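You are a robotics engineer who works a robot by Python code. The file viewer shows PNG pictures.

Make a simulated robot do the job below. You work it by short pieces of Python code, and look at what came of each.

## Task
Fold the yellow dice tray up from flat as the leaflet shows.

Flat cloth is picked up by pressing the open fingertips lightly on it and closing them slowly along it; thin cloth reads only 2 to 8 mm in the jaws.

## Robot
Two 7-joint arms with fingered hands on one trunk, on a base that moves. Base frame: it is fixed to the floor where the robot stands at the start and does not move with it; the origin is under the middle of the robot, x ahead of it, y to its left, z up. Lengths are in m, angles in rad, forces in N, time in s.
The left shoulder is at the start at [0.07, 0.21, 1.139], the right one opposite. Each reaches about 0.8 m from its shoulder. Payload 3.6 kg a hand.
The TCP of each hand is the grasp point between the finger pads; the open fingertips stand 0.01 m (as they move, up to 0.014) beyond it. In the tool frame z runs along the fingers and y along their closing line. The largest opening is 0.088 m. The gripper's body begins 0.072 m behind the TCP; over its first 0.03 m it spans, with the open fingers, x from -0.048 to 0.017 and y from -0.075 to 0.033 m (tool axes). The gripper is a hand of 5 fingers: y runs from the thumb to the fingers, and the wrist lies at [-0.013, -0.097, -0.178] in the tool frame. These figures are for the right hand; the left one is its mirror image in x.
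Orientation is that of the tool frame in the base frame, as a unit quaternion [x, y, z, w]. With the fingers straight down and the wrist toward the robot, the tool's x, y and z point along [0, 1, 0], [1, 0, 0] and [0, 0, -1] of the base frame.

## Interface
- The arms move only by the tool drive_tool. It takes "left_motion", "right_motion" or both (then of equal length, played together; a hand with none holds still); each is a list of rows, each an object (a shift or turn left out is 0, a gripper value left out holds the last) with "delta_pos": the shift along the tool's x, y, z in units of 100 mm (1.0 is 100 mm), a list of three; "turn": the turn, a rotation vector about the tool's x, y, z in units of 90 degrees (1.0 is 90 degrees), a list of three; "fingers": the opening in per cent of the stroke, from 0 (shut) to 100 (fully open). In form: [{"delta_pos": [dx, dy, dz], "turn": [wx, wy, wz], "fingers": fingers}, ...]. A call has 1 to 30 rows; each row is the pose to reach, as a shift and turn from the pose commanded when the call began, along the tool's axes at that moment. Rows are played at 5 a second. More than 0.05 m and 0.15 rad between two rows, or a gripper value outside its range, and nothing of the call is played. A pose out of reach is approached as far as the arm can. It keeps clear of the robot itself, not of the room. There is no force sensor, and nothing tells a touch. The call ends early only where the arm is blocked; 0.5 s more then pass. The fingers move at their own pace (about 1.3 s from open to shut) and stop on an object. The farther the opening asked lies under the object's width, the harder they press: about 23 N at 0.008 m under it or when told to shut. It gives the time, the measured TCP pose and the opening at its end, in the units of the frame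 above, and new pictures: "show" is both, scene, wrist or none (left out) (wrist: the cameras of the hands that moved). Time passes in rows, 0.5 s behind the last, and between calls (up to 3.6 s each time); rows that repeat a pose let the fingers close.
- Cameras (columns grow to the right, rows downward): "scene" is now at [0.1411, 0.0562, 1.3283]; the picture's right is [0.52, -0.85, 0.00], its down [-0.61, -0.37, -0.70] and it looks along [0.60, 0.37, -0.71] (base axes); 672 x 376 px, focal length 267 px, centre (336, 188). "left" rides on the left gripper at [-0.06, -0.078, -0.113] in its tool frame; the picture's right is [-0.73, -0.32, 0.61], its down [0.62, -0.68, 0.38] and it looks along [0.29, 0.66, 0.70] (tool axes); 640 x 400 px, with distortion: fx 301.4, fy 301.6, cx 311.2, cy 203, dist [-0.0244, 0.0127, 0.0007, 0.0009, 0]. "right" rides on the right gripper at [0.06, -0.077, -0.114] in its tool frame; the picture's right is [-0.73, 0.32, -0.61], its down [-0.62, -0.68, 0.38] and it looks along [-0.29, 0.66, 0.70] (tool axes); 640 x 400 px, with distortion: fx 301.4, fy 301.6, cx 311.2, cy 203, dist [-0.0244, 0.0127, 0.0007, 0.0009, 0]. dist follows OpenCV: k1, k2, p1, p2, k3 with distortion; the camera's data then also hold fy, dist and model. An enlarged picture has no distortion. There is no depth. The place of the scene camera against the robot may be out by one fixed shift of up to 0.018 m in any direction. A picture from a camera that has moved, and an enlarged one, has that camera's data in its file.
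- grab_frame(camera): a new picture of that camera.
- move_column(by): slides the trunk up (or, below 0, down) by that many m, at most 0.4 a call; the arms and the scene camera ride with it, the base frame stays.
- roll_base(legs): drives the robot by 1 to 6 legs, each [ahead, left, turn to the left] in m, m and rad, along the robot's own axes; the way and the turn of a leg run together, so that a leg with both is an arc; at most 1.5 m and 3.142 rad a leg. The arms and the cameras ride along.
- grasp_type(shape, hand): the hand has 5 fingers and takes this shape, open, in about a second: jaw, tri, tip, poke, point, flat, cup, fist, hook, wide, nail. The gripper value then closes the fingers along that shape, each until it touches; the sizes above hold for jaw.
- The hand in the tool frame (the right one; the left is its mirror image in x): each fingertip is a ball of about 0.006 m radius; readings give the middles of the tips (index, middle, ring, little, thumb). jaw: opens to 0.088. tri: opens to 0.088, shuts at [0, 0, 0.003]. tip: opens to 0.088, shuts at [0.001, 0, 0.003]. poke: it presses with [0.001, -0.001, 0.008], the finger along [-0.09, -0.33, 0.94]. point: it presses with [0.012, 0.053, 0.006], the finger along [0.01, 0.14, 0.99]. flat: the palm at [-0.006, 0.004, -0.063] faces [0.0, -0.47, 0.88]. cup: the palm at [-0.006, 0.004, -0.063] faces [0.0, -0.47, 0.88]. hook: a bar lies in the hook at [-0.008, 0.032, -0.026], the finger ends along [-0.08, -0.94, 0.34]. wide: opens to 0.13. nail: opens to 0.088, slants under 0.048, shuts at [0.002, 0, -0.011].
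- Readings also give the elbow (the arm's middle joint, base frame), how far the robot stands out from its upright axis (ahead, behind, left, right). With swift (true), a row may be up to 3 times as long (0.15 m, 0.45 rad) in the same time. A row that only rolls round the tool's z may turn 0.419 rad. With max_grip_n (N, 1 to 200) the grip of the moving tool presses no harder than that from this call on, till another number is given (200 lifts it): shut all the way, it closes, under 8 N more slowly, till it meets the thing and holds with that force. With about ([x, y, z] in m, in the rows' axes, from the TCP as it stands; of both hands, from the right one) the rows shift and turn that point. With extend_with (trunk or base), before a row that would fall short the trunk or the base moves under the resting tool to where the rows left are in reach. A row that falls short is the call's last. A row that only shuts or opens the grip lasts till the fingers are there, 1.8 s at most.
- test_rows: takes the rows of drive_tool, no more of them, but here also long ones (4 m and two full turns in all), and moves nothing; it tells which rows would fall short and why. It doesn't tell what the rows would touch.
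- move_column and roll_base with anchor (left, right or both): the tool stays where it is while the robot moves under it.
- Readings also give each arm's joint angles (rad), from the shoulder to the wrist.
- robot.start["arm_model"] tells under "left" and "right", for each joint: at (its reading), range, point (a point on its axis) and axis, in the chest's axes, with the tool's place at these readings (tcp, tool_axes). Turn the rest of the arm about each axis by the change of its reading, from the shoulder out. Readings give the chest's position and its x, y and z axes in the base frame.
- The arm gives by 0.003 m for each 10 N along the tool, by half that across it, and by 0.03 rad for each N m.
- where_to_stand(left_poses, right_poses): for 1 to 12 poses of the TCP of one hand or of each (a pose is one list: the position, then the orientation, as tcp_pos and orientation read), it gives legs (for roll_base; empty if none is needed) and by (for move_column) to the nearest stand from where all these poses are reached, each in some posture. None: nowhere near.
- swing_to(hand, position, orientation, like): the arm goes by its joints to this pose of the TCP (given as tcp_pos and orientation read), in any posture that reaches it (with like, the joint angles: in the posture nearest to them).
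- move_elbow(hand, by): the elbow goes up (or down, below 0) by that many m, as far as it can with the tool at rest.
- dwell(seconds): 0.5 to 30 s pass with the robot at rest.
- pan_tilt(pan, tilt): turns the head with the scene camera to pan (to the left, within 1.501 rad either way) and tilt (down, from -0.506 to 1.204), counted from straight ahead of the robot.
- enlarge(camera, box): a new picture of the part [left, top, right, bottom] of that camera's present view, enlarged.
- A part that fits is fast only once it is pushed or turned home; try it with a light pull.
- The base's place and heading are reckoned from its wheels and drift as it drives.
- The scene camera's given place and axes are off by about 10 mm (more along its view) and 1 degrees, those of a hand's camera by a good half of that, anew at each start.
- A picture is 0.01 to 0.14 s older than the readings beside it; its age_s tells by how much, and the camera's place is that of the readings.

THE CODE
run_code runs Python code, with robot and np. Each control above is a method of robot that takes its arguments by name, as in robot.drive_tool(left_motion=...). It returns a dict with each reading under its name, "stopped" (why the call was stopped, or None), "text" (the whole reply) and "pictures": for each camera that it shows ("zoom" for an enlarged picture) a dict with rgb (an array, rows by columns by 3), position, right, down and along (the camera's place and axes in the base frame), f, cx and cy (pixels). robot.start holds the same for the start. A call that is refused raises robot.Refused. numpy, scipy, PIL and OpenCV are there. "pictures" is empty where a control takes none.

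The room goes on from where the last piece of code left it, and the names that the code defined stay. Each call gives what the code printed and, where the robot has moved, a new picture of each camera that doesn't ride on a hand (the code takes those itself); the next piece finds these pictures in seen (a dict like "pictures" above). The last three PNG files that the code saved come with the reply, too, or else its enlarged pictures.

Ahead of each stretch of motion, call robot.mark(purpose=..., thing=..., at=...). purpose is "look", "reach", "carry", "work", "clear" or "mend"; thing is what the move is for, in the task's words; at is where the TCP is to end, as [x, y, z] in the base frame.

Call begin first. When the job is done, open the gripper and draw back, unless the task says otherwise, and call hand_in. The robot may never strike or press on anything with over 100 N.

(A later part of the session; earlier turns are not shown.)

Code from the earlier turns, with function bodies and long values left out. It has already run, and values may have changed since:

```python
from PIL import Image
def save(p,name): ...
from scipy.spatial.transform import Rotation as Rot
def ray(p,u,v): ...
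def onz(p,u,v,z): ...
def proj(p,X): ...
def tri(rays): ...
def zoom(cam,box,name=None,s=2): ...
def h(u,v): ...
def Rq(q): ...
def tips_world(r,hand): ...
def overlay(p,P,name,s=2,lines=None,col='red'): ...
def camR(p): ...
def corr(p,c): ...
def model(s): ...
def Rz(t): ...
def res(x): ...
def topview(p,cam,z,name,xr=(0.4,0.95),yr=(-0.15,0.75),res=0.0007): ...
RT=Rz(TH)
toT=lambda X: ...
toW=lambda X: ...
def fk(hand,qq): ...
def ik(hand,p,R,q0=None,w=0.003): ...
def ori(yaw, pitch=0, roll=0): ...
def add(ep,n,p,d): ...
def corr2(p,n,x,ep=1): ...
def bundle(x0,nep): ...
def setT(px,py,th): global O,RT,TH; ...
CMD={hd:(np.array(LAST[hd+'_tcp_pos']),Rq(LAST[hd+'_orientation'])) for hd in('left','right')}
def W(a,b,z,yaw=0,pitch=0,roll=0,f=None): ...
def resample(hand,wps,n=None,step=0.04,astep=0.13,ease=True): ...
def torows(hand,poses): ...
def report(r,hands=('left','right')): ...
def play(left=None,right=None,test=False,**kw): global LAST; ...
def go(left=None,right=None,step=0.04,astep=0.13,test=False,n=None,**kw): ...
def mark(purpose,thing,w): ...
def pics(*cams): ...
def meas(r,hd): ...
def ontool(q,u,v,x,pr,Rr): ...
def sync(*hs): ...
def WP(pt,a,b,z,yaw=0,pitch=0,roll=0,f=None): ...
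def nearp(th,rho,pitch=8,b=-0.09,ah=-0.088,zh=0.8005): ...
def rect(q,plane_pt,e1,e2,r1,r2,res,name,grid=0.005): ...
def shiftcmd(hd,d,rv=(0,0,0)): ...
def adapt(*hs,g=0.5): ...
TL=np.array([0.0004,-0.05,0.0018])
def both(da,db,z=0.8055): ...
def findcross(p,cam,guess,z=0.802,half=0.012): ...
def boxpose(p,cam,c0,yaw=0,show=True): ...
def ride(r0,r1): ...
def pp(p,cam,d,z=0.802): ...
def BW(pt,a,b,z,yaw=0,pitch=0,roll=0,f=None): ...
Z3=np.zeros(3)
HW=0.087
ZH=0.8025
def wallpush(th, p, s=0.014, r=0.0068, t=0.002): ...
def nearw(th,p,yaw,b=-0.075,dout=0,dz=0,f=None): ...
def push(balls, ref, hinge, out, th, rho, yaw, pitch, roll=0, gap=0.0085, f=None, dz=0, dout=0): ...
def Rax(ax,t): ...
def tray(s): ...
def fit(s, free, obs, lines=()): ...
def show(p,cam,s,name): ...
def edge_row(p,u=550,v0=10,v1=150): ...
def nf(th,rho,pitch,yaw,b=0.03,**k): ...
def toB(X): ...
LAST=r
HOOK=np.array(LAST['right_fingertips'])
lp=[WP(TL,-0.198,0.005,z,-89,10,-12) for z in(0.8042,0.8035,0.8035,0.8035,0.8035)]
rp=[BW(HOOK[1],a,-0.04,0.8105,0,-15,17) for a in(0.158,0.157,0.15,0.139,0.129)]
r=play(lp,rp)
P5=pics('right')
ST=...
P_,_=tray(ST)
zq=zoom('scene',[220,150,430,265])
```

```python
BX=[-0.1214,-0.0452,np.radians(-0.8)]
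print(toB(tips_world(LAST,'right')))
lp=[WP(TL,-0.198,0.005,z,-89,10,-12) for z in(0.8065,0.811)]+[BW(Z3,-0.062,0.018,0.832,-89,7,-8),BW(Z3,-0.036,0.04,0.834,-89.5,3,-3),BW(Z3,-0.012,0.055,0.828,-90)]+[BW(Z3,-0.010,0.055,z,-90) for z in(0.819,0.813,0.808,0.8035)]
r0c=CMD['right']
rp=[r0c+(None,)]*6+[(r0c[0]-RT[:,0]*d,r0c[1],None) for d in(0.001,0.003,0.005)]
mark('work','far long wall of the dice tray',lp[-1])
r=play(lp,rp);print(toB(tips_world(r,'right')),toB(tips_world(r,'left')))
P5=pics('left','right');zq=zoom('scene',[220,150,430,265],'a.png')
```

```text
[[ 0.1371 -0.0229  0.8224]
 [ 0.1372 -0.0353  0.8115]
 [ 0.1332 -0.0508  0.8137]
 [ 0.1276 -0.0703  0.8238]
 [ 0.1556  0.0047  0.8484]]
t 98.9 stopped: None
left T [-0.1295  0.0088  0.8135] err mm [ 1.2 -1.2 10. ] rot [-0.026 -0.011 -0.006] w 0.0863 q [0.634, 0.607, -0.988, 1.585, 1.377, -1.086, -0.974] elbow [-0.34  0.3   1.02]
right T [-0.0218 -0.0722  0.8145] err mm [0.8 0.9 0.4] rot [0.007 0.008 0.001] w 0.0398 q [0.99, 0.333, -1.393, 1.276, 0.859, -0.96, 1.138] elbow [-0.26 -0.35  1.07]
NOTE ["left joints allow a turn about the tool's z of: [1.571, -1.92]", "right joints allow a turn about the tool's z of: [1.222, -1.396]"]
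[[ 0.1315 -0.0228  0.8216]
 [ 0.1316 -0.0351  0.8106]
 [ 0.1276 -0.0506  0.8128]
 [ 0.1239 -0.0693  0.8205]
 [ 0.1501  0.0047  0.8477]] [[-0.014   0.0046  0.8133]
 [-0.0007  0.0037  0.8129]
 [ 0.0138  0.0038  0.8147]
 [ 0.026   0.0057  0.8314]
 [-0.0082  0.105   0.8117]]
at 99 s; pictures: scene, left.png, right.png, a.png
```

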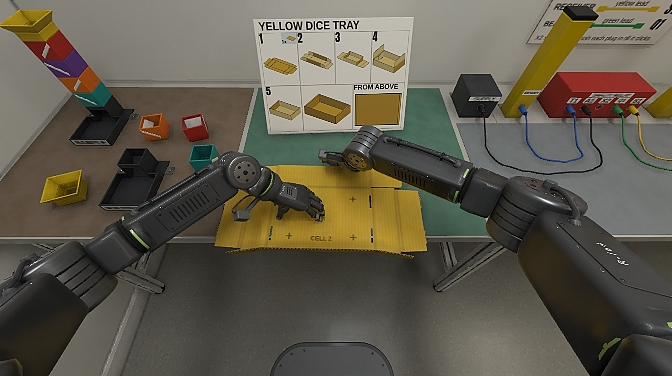

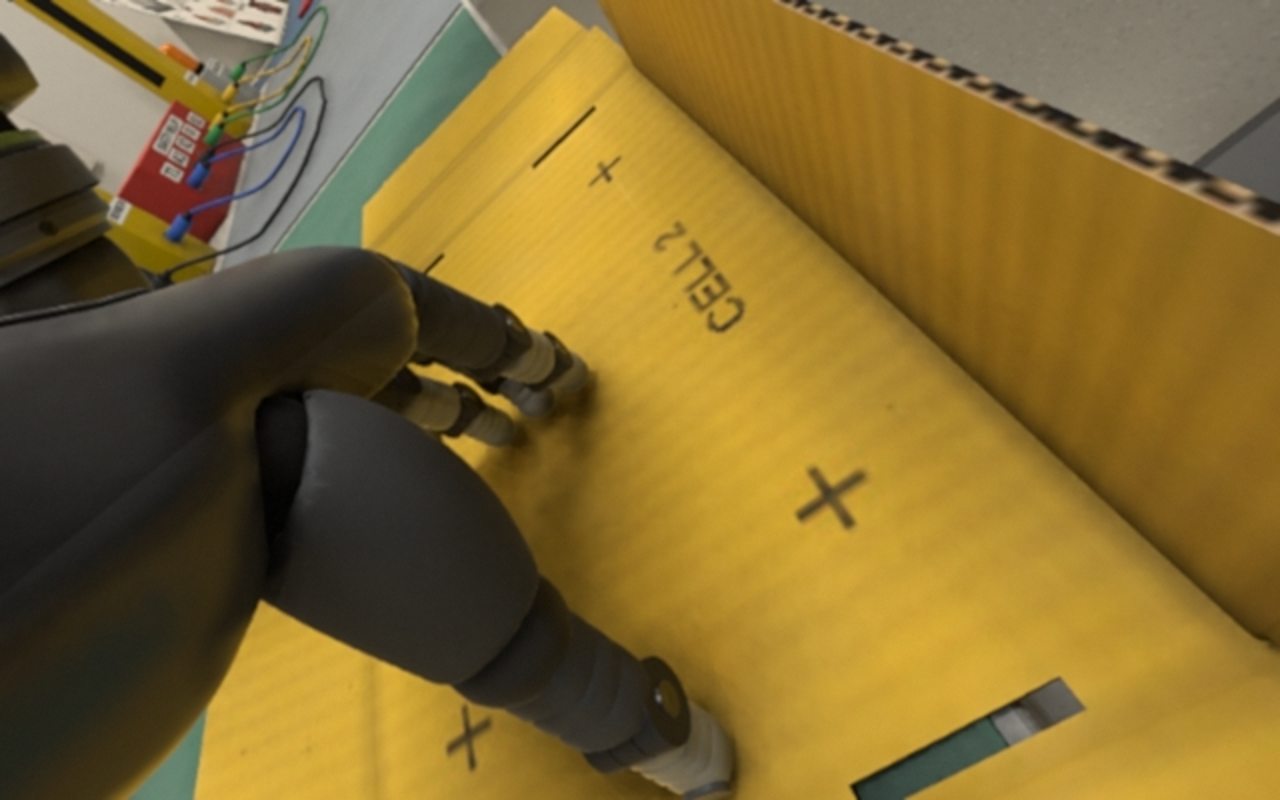

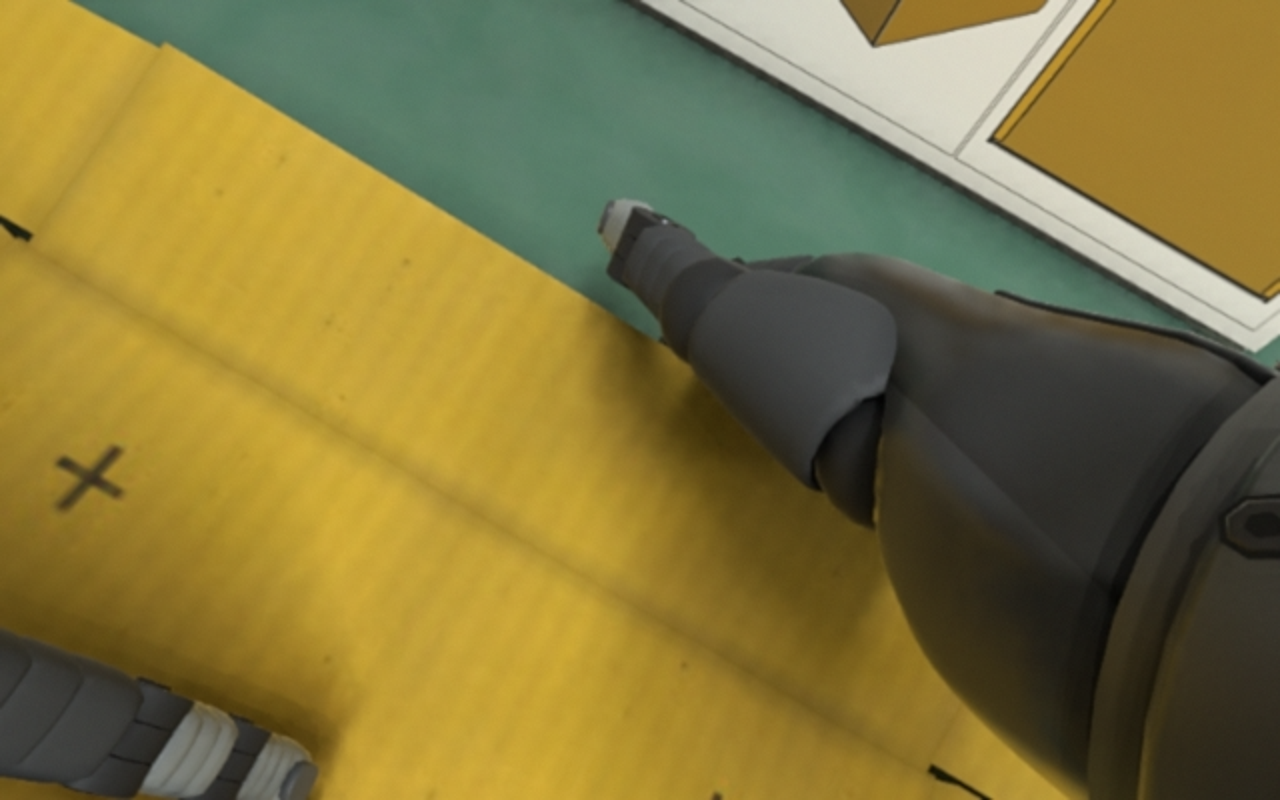

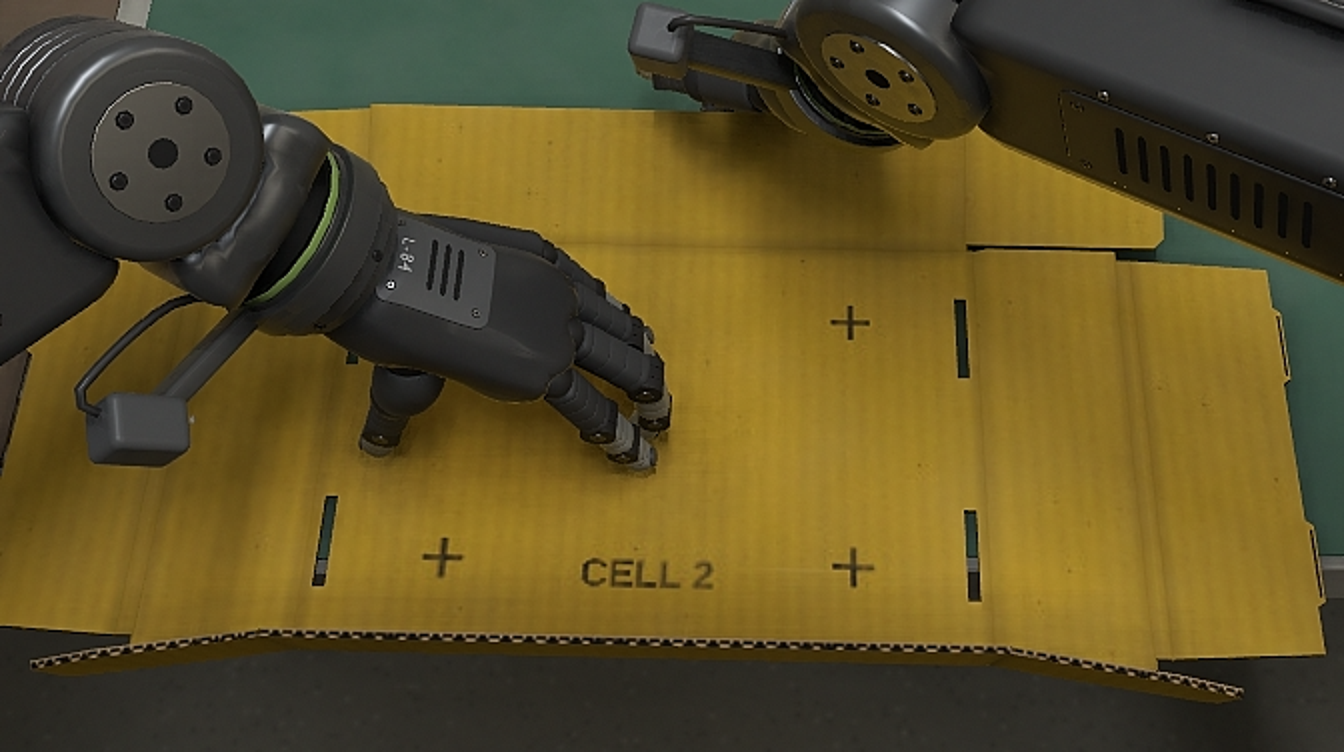

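```python
ST.update(ta=-2,z=0.804,wF=20)
ST=fit(ST,['a','b','z','yaw','ta','wN','wF'],[(zq,'scene',dict(cFR=(850,322),cNL=(443,556),cNR=(853,567),tNL=(31,663),tNR=(1243,690),eNR=(1325,653),eFR=(1266,270),wFL=(372,104))),(P5['right'],'right',dict(wFL=(166,43),cFL=(89,478))),(P5['left'],'left',dict(cNL=(831,497),cNR=(605,171),cFL=(469,738)))],[(P5['right'],'right','wFL','wFR',(590,299)),(P5['left'],'left','wNL','wNR',(1000,108))])
BX=[ST['a'],ST['b'],np.radians(ST['yaw'])]
P_,_=tray(ST);print(toB(P_['wFL']),toB(P_['wFR']),toB(P_['bFR']));print(toB(tips_world(LAST,'right')))
def ff(th,rho,pitch,roll,b=-0.037,**k): return push(HOOK[:4],1,(HW,b),(1,0),th,rho,0,pitch,roll,**k)
for th in(30,45,60,90,120,147):
    w=ff(th,0.04,-15,np.interp(th,[30,90],[17,10]));tp=toB(w[0]+HOOK@w[1].T);T=np.radians(th);d=tp[:,[0,2]]-[HW,ZH]
    print(th,'rho',(d@[np.cos(T),np.sin(T)]).round(4),'n',(d@[np.sin(T),-np.cos(T)]).round(4),tp[1])
```

```text
{'a': -0.1228, 'b': -0.0459, 'z': 0.8035, 'yaw': -1.4, 'ta': -3.8, 'wN': 79.3, 'wF': 17.3} rms mm 0.62 max 1.4
[0.1402 0.1255 0.8298] [ 0.1402 -0.1255  0.8297] [ 0.0868 -0.1262  0.8092]
[[ 0.1331 -0.0208  0.8216]
 [ 0.1334 -0.033   0.8106]
 [ 0.1295 -0.0486  0.8128]
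 [ 0.1259 -0.0674  0.8205]
 [ 0.1515  0.007   0.8477]]
30 rho [0.0456 0.04   0.0373 0.0371 0.0752] n [0.0151 0.0244 0.0202 0.0085 0.0021] [ 0.1339 -0.037   0.8013]
45 rho [0.0475 0.04   0.0389 0.0423 0.0787] n [0.0177 0.0252 0.0202 0.0085 0.0133] [ 0.1331 -0.037   0.813 ]
60 rho [0.0488 0.04   0.0407 0.0475 0.0792] n [0.0191 0.0243 0.019  0.0085 0.0232] [ 0.128 -0.037  0.825]
90 rho [0.0494 0.04   0.0441 0.0564 0.072 ] n [0.0176 0.0179 0.0139 0.0085 0.0359] [ 0.1049 -0.037   0.8425]
120 rho [0.0483 0.04   0.0455 0.0589 0.0587] n [0.0143 0.0099 0.0085 0.01   0.0415] [ 0.0756 -0.037   0.8421]
147 rho [0.0453 0.04   0.0456 0.0568 0.0423] n [0.0162 0.0085 0.0098 0.0171 0.0451] [ 0.0581 -0.037   0.8314]
at 99 s; pictures: none, as the robot has not moved
```

```python
def ff(th,rho,b=-0.042,**k): return push(HOOK[:4],1,(HW,b),(1,0),th,rho,np.interp(th,[45,80,130],[0,10,6]),np.interp(th,[45,90,140],[-15,-15,-8]),np.interp(th,[45,90,140],[17,15,8]),**k)
CAMR=np.array([0.06,-0.077,-0.114]);WR=np.array([-0.013,-0.097,-0.178])
sch=[(46,0.040),(54,0.038),(63,0.037),(73,0.037),(84,0.037),(95,0.037),(106,0.038),(117,0.039),(127,0.04),(136,0.041)]
arc=[ff(*s_) for s_ in sch]
for (th,_),w in zip(sch,arc):
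    tp=toB(w[0]+HOOK@w[1].T);T=np.radians(th);d=tp[:,[0,2]]-[HW,ZH]
    print(th,'rho',(d@[np.cos(T),np.sin(T)]*1000).round(0),'n',(d@[np.sin(T),-np.cos(T)]*1000).round(0),tp[1].round(3),'thumb',tp[4].round(3),'cam',toB(w[0]+w[1]@CAMR).round(3))
t=play(right=arc,test=True)
```

```text
46 rho [48. 40. 39. 42. 80.] n [17. 25. 20.  9. 13.] [ 0.132 -0.042  0.814] thumb [ 0.152 -0.002  0.851] cam [ 0.059 -0.008  0.96 ]
54 rho [46. 38. 38. 43. 78.] n [16. 23. 19.  9. 16.] [ 0.128 -0.042  0.82 ] thumb [ 0.145 -0.001  0.856] cam [ 0.053 -0.01   0.965]
63 rho [46. 37. 38. 45. 76.] n [15. 21. 17.  9. 18.] [ 0.122 -0.042  0.826] thumb [ 0.138 -0.     0.862] cam [ 0.046 -0.013  0.971]
73 rho [47. 37. 39. 48. 75.] n [13. 17. 15.  8. 20.] [ 0.115 -0.042  0.833] thumb [0.128 0.001 0.869] cam [ 0.037 -0.016  0.978]
84 rho [47. 37. 40. 50. 74.] n [11. 14. 12.  9. 22.] [ 0.105 -0.042  0.838] thumb [0.117 0.001 0.874] cam [ 0.026 -0.017  0.983]
95 rho [47. 37. 40. 51. 71.] n [11. 12. 10.  8. 27.] [ 0.096 -0.042  0.84 ] thumb [0.108 0.002 0.876] cam [ 0.015 -0.014  0.984]
106 rho [48. 38. 42. 53. 68.] n [10. 10.  9.  8. 30.] [ 0.086 -0.042  0.842] thumb [0.097 0.002 0.876] cam [ 0.001 -0.01   0.982]
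117 rho [49. 39. 43. 55. 64.] n [11.  9.  8. 10. 34.] [ 0.077 -0.042  0.841] thumb [0.088 0.003 0.875] cam [-0.011 -0.006  0.978]
127 rho [49. 40. 45. 57. 61.] n [12.  8.  9. 12. 37.] [ 0.07  -0.042  0.84 ] thumb [0.08  0.004 0.873] cam [-0.022 -0.002  0.973]
136 rho [49. 41. 46. 58. 57.] n [13.  8.  9. 15. 38.] [ 0.063 -0.042  0.837] thumb [0.073 0.004 0.87 ] cam [-0.031  0.     0.967]
every row is in reach
right fingertips at the last pose, as now bent (base frame): [[0.607, 0.198, 0.848], [0.613, 0.185, 0.839], [0.613, 0.169, 0.843], [0.614, 0.151, 0.853], [0.614, 0.232, 0.871]]
at 99 s; pictures: scene
```

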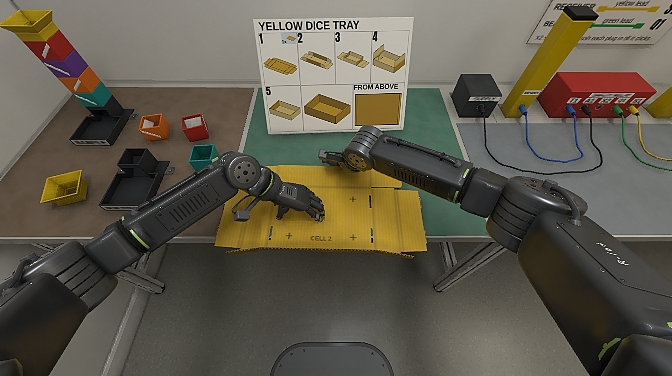

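```python
adapt('right',g=0.4)
mark('work','far long wall of the dice tray',arc[-1])
r=play(right=arc[:6]);print(toB(tips_world(r,'right')))
P5=pics('left','right');zq=zoom('scene',[220,150,430,265],'a.png')
```

```text
t 101.0 stopped: None
left T [-0.1298  0.0081  0.8112] err mm [ 0.8 -1.8  7.7] rot [-0.027 -0.005 -0.014] w 0.0809 q [0.634, 0.602, -0.991, 1.576, 1.381, -1.087, -0.984] elbow [-0.34  0.29  1.02]
right T [-0.0602 -0.0842  0.8441] err mm [0.4 0.  1. ] rot [0.005 0.001 0.003] w 0.0396 q [1.023, 0.456, -1.429, 1.545, 0.846, -1.049, 1.138] elbow [-0.27 -0.39  1.08]
NOTE ["right joints allow a turn about the tool's z of: [1.571, -1.745]"]
[[ 0.0941 -0.0293  0.8517]
 [ 0.0963 -0.0419  0.8413]
 [ 0.0944 -0.0577  0.8442]
 [ 0.0894 -0.0772  0.8554]
 [ 0.108   0.0017  0.8768]]
at 102 s; pictures: scene, left.png, right.png, a.png
```

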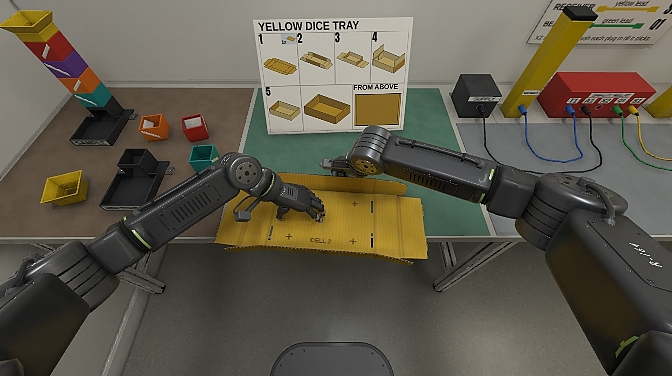

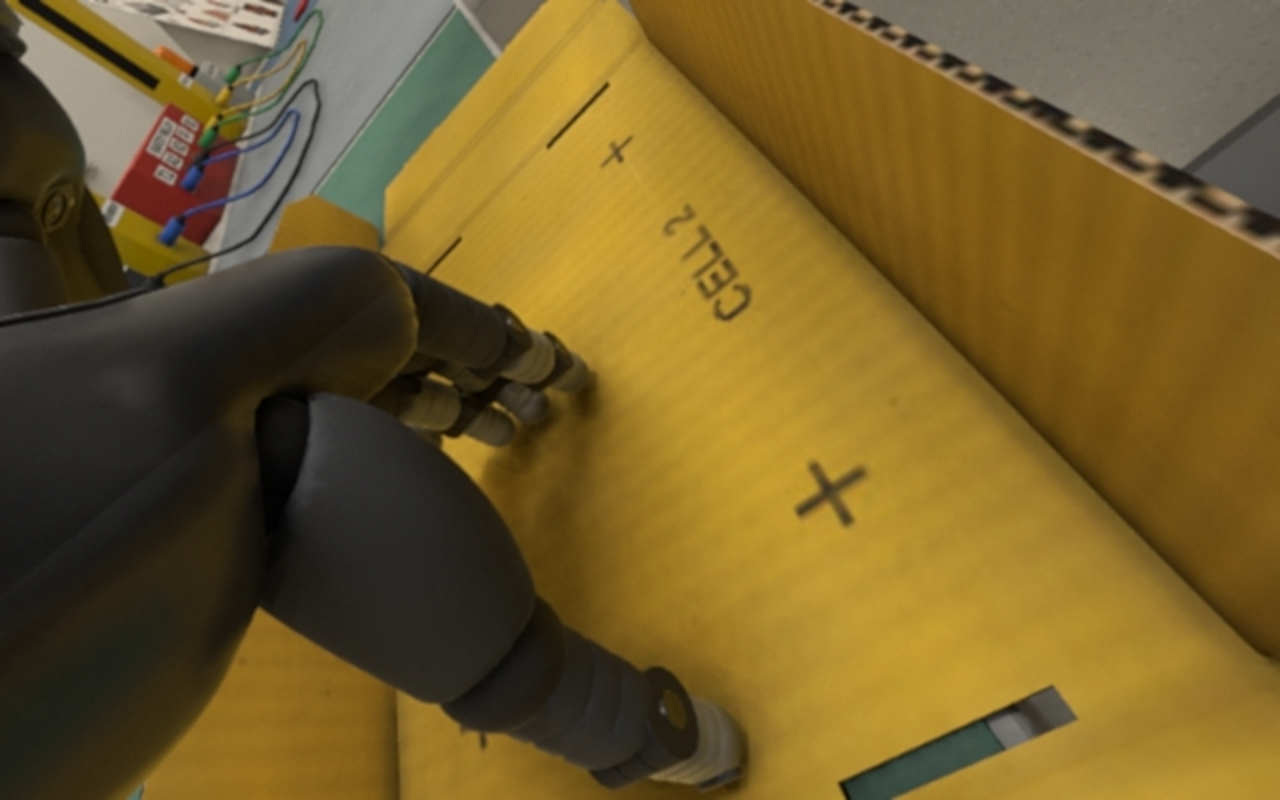

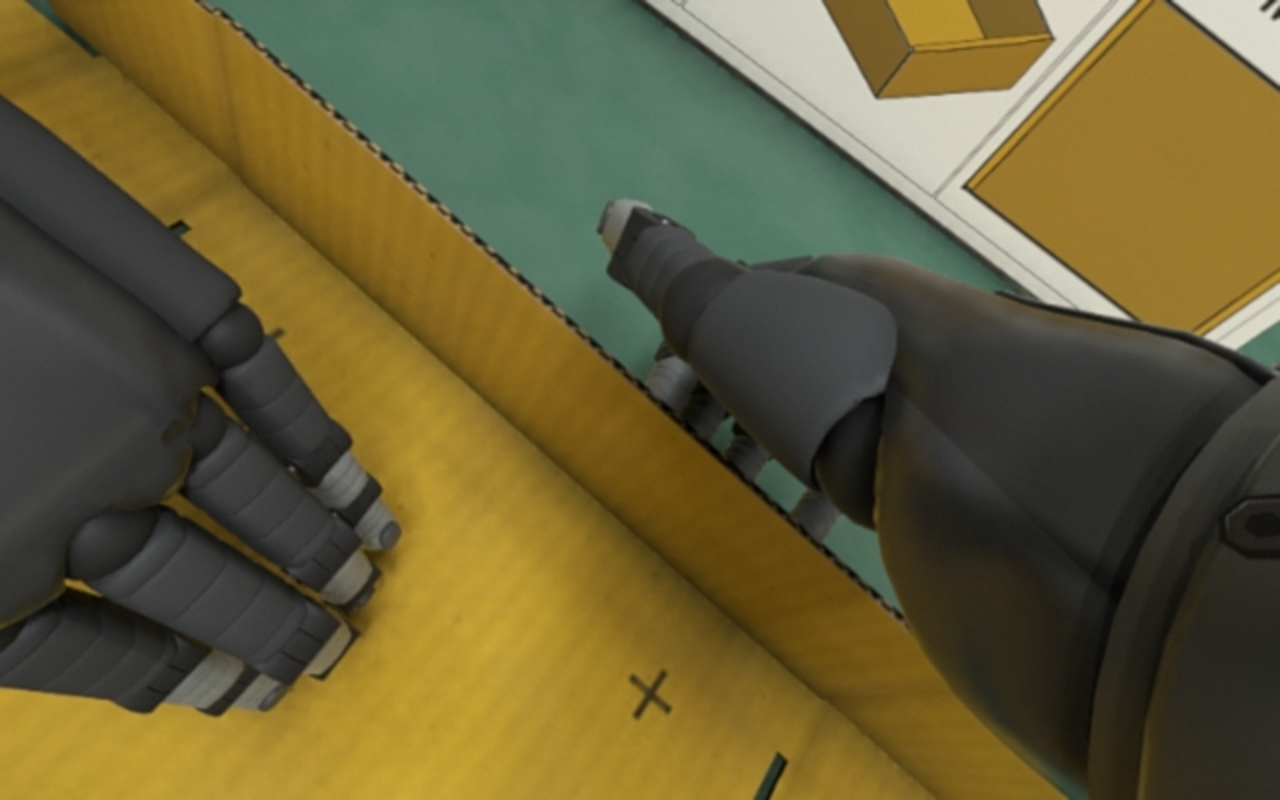

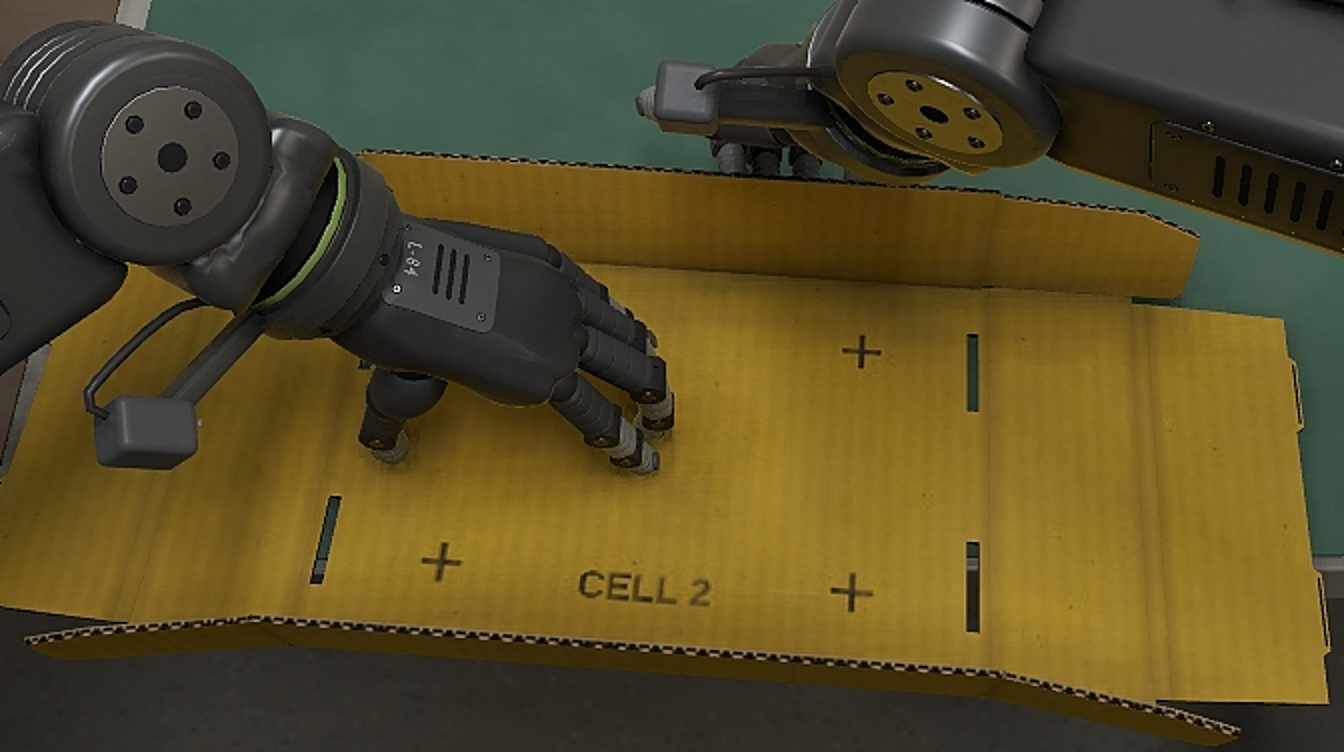

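```python
ST.update(ta=0,z=0.8015,wF=85,yaw=-4)
ST=fit(ST,['a','b','z','yaw','wN','wF'],[(zq,'scene',dict(cFR=(861,352),cNL=(441,561),cNR=(852,592),tNL=(25,640),tNR=(1240,730),eNR=(1329,703),eFR=(1284,320),wFR=(1002,193),tFR=(1200,236))),(P5['right'],'right',dict(wFL=(219,12),cFR=(650,694))),(P5['left'],'left',dict(cNL=(831,493),cNR=(617,152)))],[(P5['right'],'right','wFL','wFR',(590,343))])
BX=[ST['a'],ST['b'],np.radians(ST['yaw'])];print(toB(tips_world(LAST,'right')),toB(tips_world(LAST,'left')))
sch=[(93,0.039,-0.038),(103,0.038,-0.033),(113,0.038,-0.03),(123,0.038,-0.03),(132,0.039,-0.03),(139,0.04,-0.03)]
arc=[ff(*s_) for s_ in sch]
t=play(right=arc,test=True)
if 'every row is in reach' in t['text']:
    mark('work','far long wall of the dice tray',arc[-1])
    r=play(right=arc);print(toB(tips_world(r,'right')))
    P5=pics('right');zq=zoom('scene',[220,165,430,280],'a.png')
```

```text
{'a': -0.1283, 'b': -0.0488, 'z': 0.801, 'yaw': -4.5, 'wN': 77.4, 'wF': 82.7} rms mm 0.7 max 2.2
[[ 0.1008 -0.0208  0.8517]
 [ 0.1036 -0.0332  0.8413]
 [ 0.1026 -0.0491  0.8442]
 [ 0.0987 -0.0689  0.8554]
 [ 0.1129  0.011   0.8768]] [[-0.0084  0.0071  0.8111]
 [ 0.0077  0.0064  0.8102]
 [ 0.0194  0.0079  0.8124]
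 [ 0.0316  0.0105  0.829 ]
 [-0.0107  0.1061  0.8084]]
every row is in reach
right fingertips at the last pose, as now bent (base frame): [[0.598, 0.202, 0.845], [0.604, 0.189, 0.837], [0.603, 0.173, 0.841], [0.601, 0.154, 0.851], [0.606, 0.236, 0.869]]
t 106.2 stopped: None
left T [-0.1307  0.0072  0.8111] err mm [-0.1 -2.7  7.6] rot [-0.025 -0.007 -0.01 ] w 0.0881 q [0.634, 0.602, -0.991, 1.576, 1.379, -1.086, -0.979] elbow [-0.34  0.3   1.02]
right T [-0.0985 -0.0743  0.8361] err mm [2.  0.6 2.7] rot [-0.002 -0.008 -0.003] w 0.0397 q [0.983, 0.442, -1.513, 1.735, 0.527, -1.229, 1.45] elbow [-0.27 -0.39  1.07]
NOTE ["right joints allow a turn about the tool's z of: [1.745, -0.873]"]
[[ 0.0593 -0.0154  0.8468]
 [ 0.0662 -0.0307  0.8395]
 [ 0.0623 -0.0453  0.8419]
 [ 0.0559 -0.0633  0.8541]
 [ 0.0732  0.0173  0.8706]]
at 106 s; pictures: scene, right.png, a.png
```

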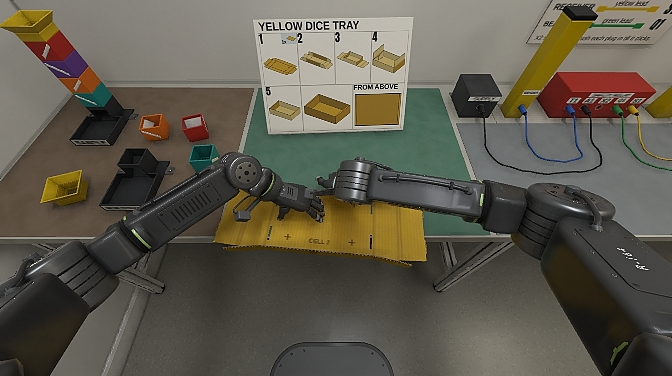

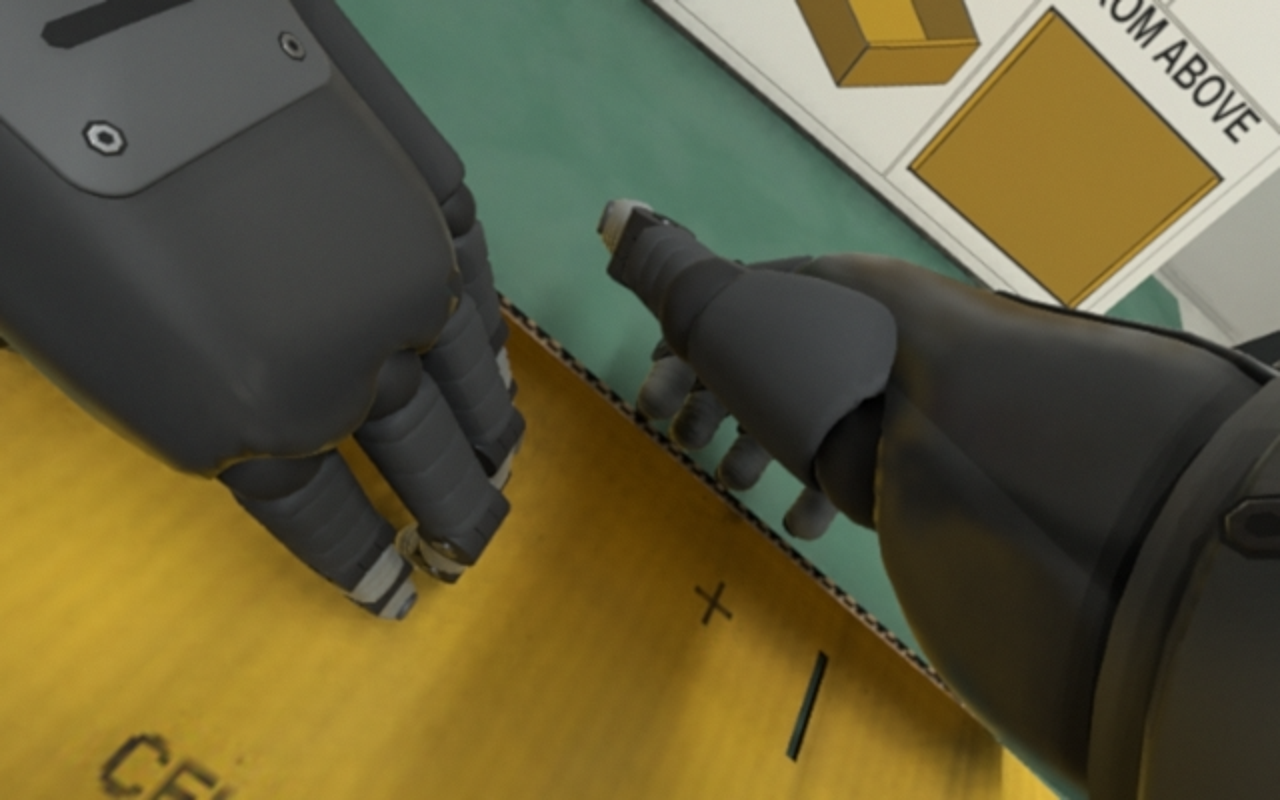

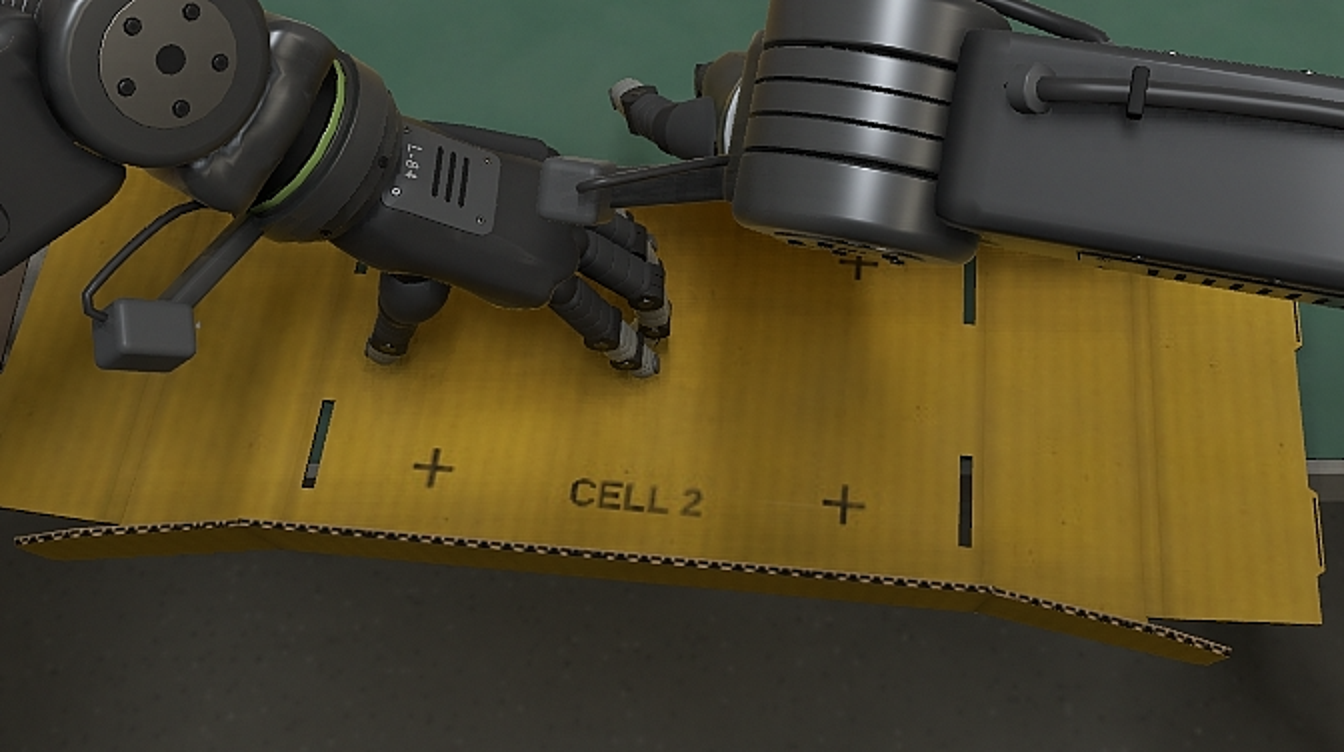

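```python
ST.update(wF=128,z=0.8015)
ST=fit(ST,['a','b','yaw','wN','wF'],[(zq,'scene',dict(cFR=(858,264),cNL=(433,467),cNR=(843,504),tNL=(14,540),tNR=(1232,650),eNR=(1322,624))),(P5['right'],'right',dict(cFR=(713,603)))],[(P5['right'],'right','wFL','wFR',(590,383)),(P5['right'],'right','wFL','wFR',(880,635))])
BX=[ST['a'],ST['b'],np.radians(ST['yaw'])];tp=toB(tips_world(LAST,'right'));print(tp,toB(tips_world(LAST,'left')))
T=np.radians(ST['wF']);d=tp[:,[0,2]]-[HW,ZH];print('rho',(d@[np.cos(T),np.sin(T)]*1000).round(0),'n',(d@[np.sin(T),-np.cos(T)]*1000).round(0))
```

```text
{'a': -0.1311, 'b': -0.0462, 'yaw': -5.4, 'wN': 77.6, 'wF': 127.8} rms mm 0.54 max 1.6
[[ 0.0627 -0.0168  0.8468]
 [ 0.0698 -0.0319  0.8395]
 [ 0.0661 -0.0466  0.8419]
 [ 0.06   -0.0648  0.8541]
 [ 0.0761  0.0161  0.8706]] [[-0.0061  0.0037  0.8109]
 [ 0.0072  0.0046  0.808 ]
 [ 0.0217  0.005   0.8122]
 [ 0.0338  0.0078  0.8289]
 [-0.0079  0.1035  0.8088]]
rho [50. 40. 44. 57. 60.] n [ 8.  9.  8. 10. 33.]
at 106 s; pictures: none, as the robot has not moved
```

```python
l0=CMD['left'];piv=l0[0]+l0[1]@np.array([-0.003,0,0.002])
lp=[]
for k in(4,8,11,11,11,11):
    R=l0[1]@Rot.from_euler('y',k,degrees=True).as_matrix();lp.append((piv-R@np.array([-0.003,0,0.002]),R,None))
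p0,R0c=CMD['right'];RB=RT@Rz(BX[2])
rp=[(p0+RB@np.array([da,0,dz])/1000,R0c,None) for da,dz in((-2,-1.5),(-5,-4.5),(-8,-8),(-10.5,-12),(-12.5,-16),(-14,-20))]
mark('work','far long wall of the dice tray',rp[-1])
r=play(lp,rp);print(toB(tips_world(r,'right')))
P5=pics('right');zq=zoom('scene',[220,165,430,280],'a.png')
```

```text
t 108.2 stopped: None
left T [-0.1304  0.0084  0.8102] err mm [ 0.7 -1.6  6.2] rot [-0.013 -0.01  -0.008] w 0.0822 q [0.565, 0.665, -0.998, 1.719, 1.206, -0.937, -0.953] elbow [-0.36  0.31  1.02]
right T [-0.1063 -0.0742  0.827 ] err mm [ 8.2 -0.6 13.6] rot [-0.01  -0.034  0.004] w 0.0393 q [0.951, 0.442, -1.531, 1.751, 0.459, -1.23, 1.475] elbow [-0.27 -0.39  1.06]
NOTE ["left joints allow a turn about the tool's z of: [2.269, -2.094]", "right joints allow a turn about the tool's z of: [1.745, -0.873]"]
[[ 0.0556 -0.0162  0.8387]
 [ 0.0608 -0.0311  0.8327]
 [ 0.0573 -0.0461  0.8352]
 [ 0.0523 -0.0648  0.8455]
 [ 0.0671  0.0159  0.8623]]
at 108 s; pictures: scene, right.png, a.png
```

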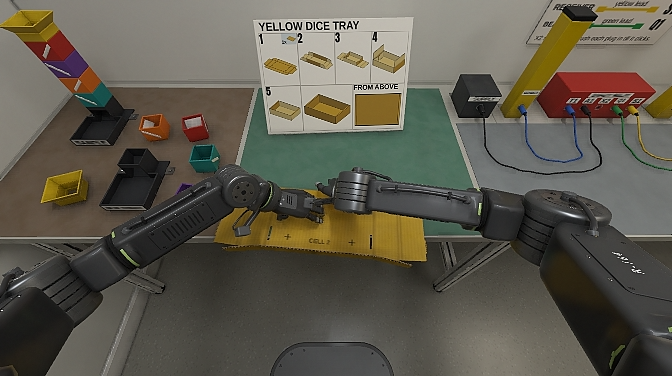

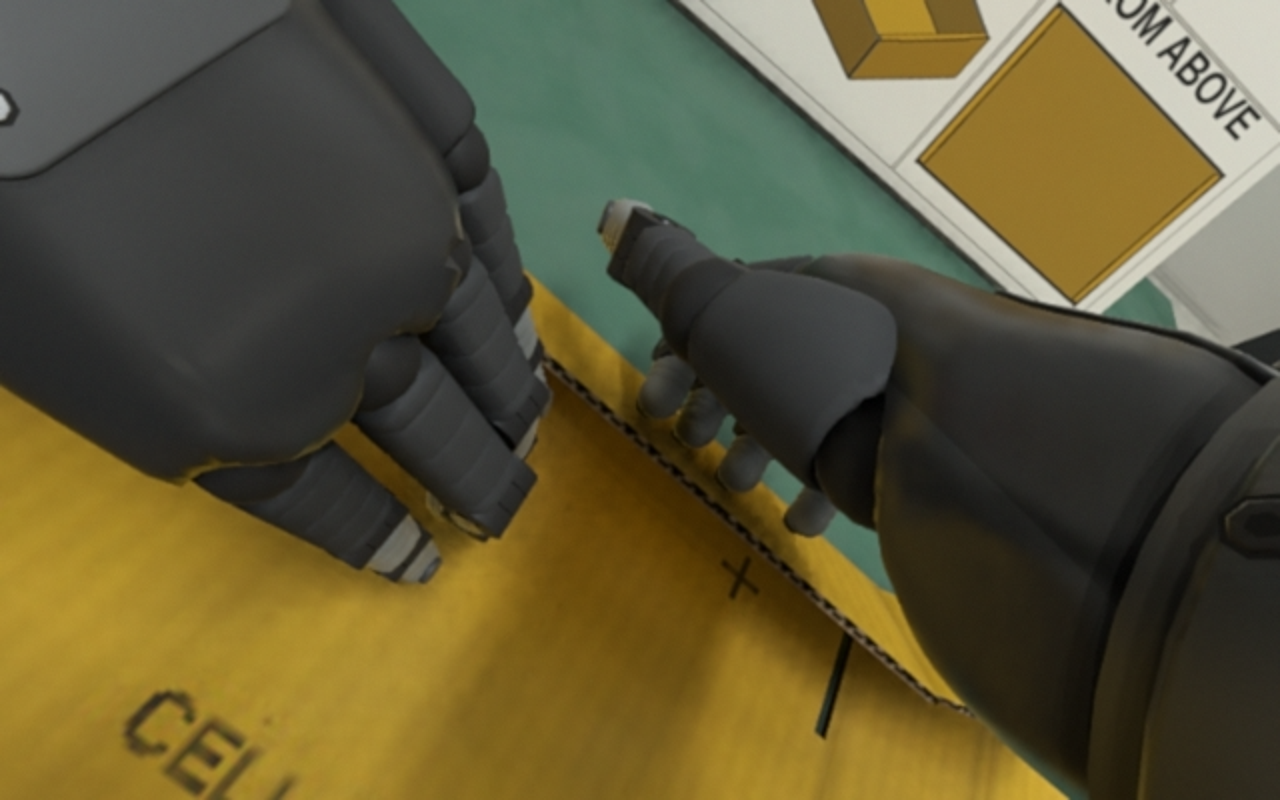

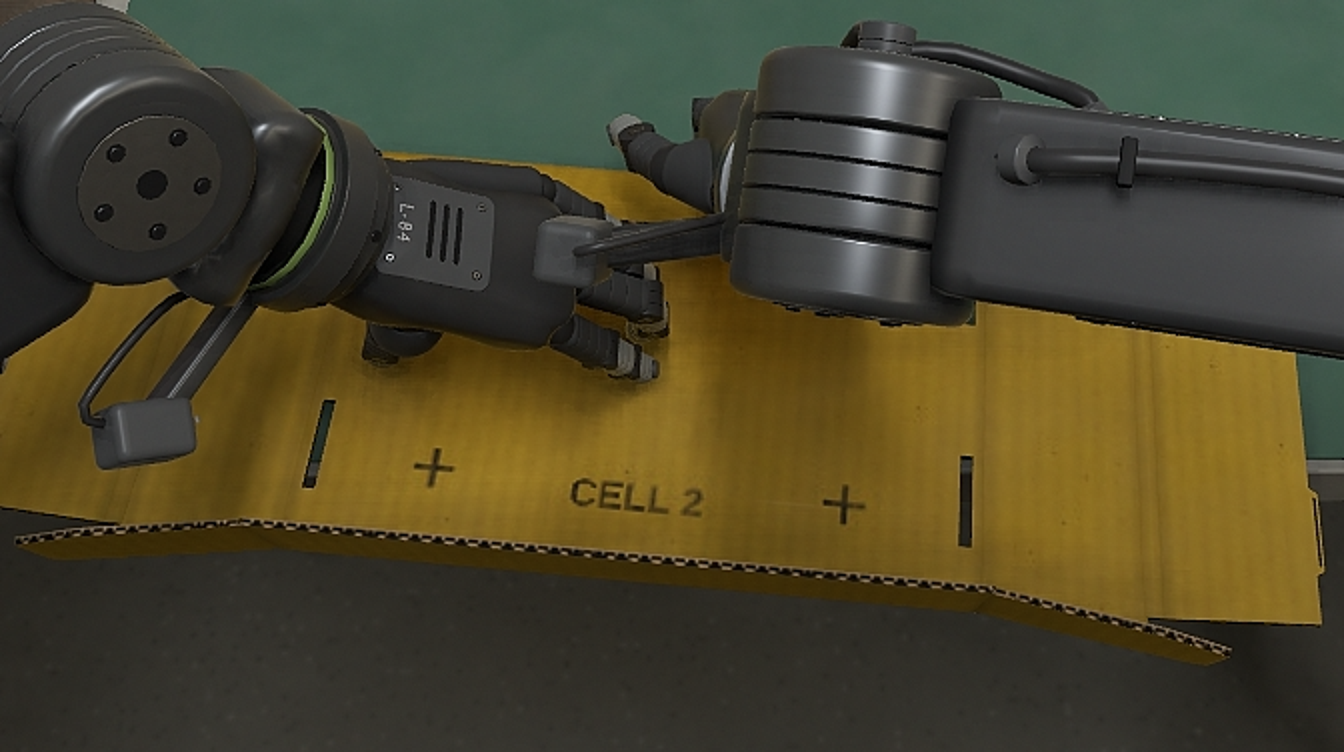

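```python
ST.update(wF=143)
ST=fit(ST,['a','b','yaw','wF'],[(zq,'scene',dict(cNL=(433,467),cNR=(843,504),eNR=(1322,624))),(P5['right'],'right',dict(cFR=(740,578),wFR=(936,702)))],[(P5['right'],'right','wFL','wFR',(600,411)),(P5['right'],'right','wFL','wFR',(880,662))])
tp=toB(tips_world(LAST,'right'))
T=np.radians(ST['wF']);d=tp[:,[0,2]]-[HW,ZH];print('rho',(d@[np.cos(T),np.sin(T)]*1000).round(0),'n',(d@[np.sin(T),-np.cos(T)]*1000).round(0))
pl=pics('left')['left'];zz=zoom('right',[400,280,560,380],'a.png')
```

```text
{'a': -0.1312, 'b': -0.0455, 'yaw': -5.4, 'wF': 145.8} rms mm 0.89 max 1.7
rho [46. 39. 43. 53. 50.] n [12. 10. 10. 16. 38.]
at 108 s; pictures: left.png, a.png
```

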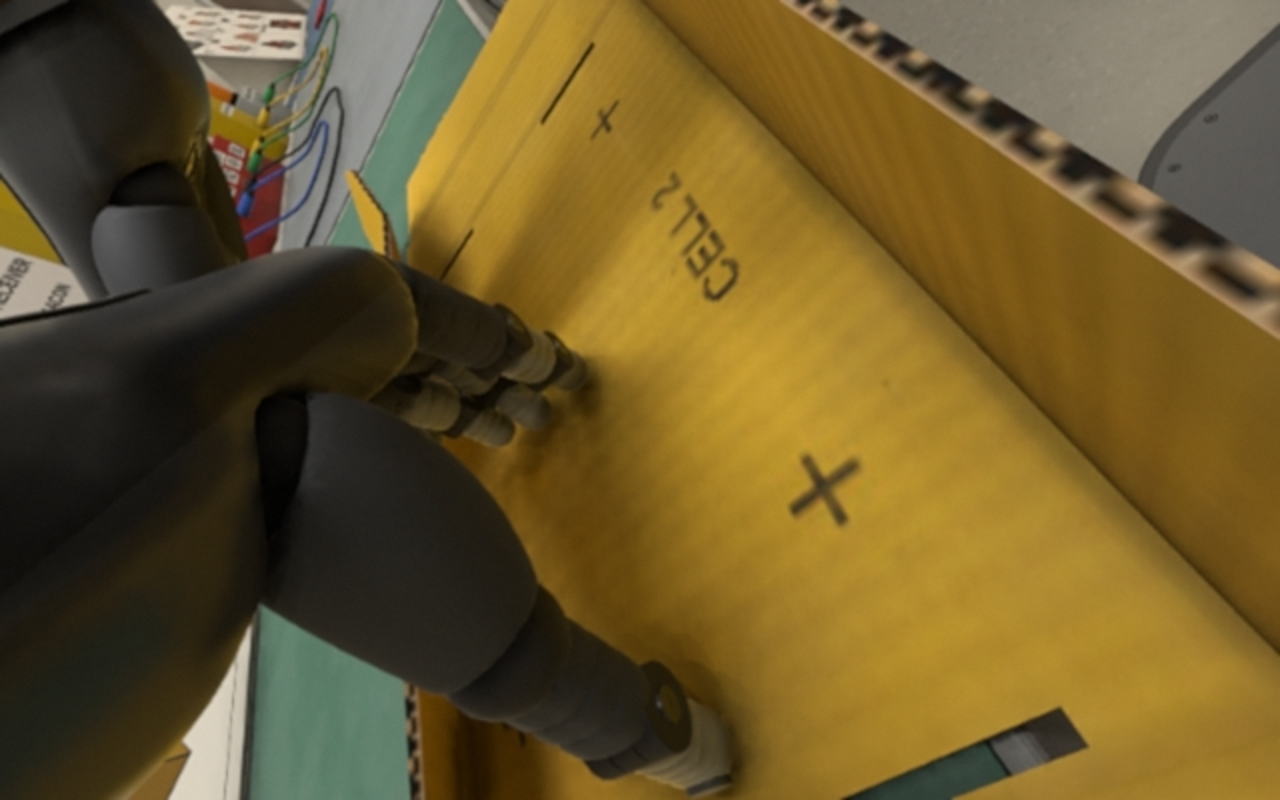

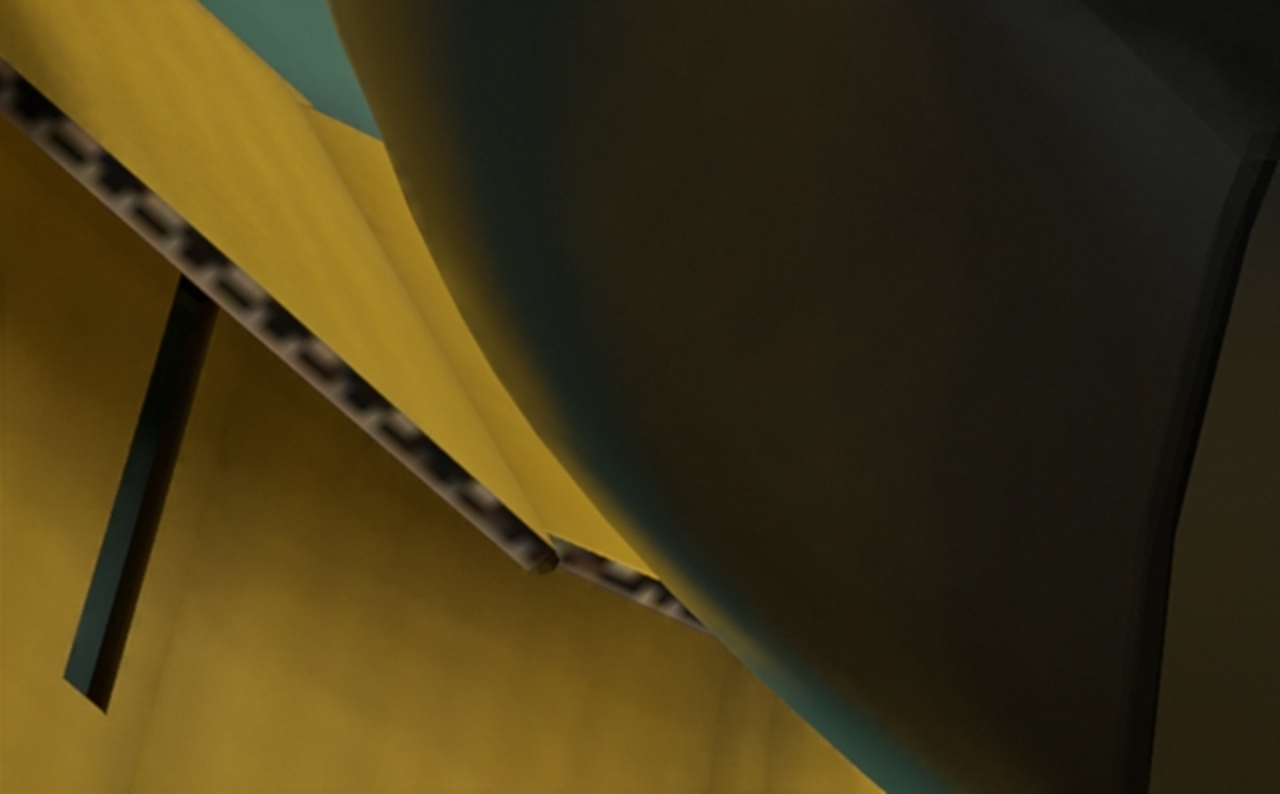

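```python
r=robot.dwell(seconds=4);LAST=r;report(r);print(toB(tips_world(r,'right')))
p2=pics('right')['right']
ST2=fit(ST,['wF'],[],[(p2,'right','wFL','wFR',(600,411))])
d=np.abs(p2['rgb'].astype(int)-P5['right']['rgb']).astype(np.uint8);Image.fromarray(np.clip(d*3,0,255)).resize((1280,800)).save('a.png')
```

```text
t 112.2 stopped: None
left T [-0.13    0.0085  0.8101] err mm [ 1.  -1.4  6.1] rot [-0.011 -0.004 -0.004] w 0.0747 q [0.567, 0.661, -0.997, 1.717, 1.204, -0.941, -0.944] elbow [-0.36  0.31  1.02]
right T [-0.1083 -0.0733  0.8252] err mm [ 6.1  0.3 11.8] rot [-0.004 -0.037  0.004] w 0.0396 q [0.949, 0.443, -1.529, 1.754, 0.454, -1.227, 1.48] elbow [-0.27 -0.39  1.06]
[[ 0.0535 -0.0156  0.837 ]
 [ 0.0579 -0.0311  0.8296]
 [ 0.0557 -0.047   0.8335]
 [ 0.0501 -0.0642  0.8436]
 [ 0.0649  0.0164  0.8608]]
{'wF': 146.2} rms mm 0.0 max 0.0
at 112 s; pictures: scene, right.png, a.png
```

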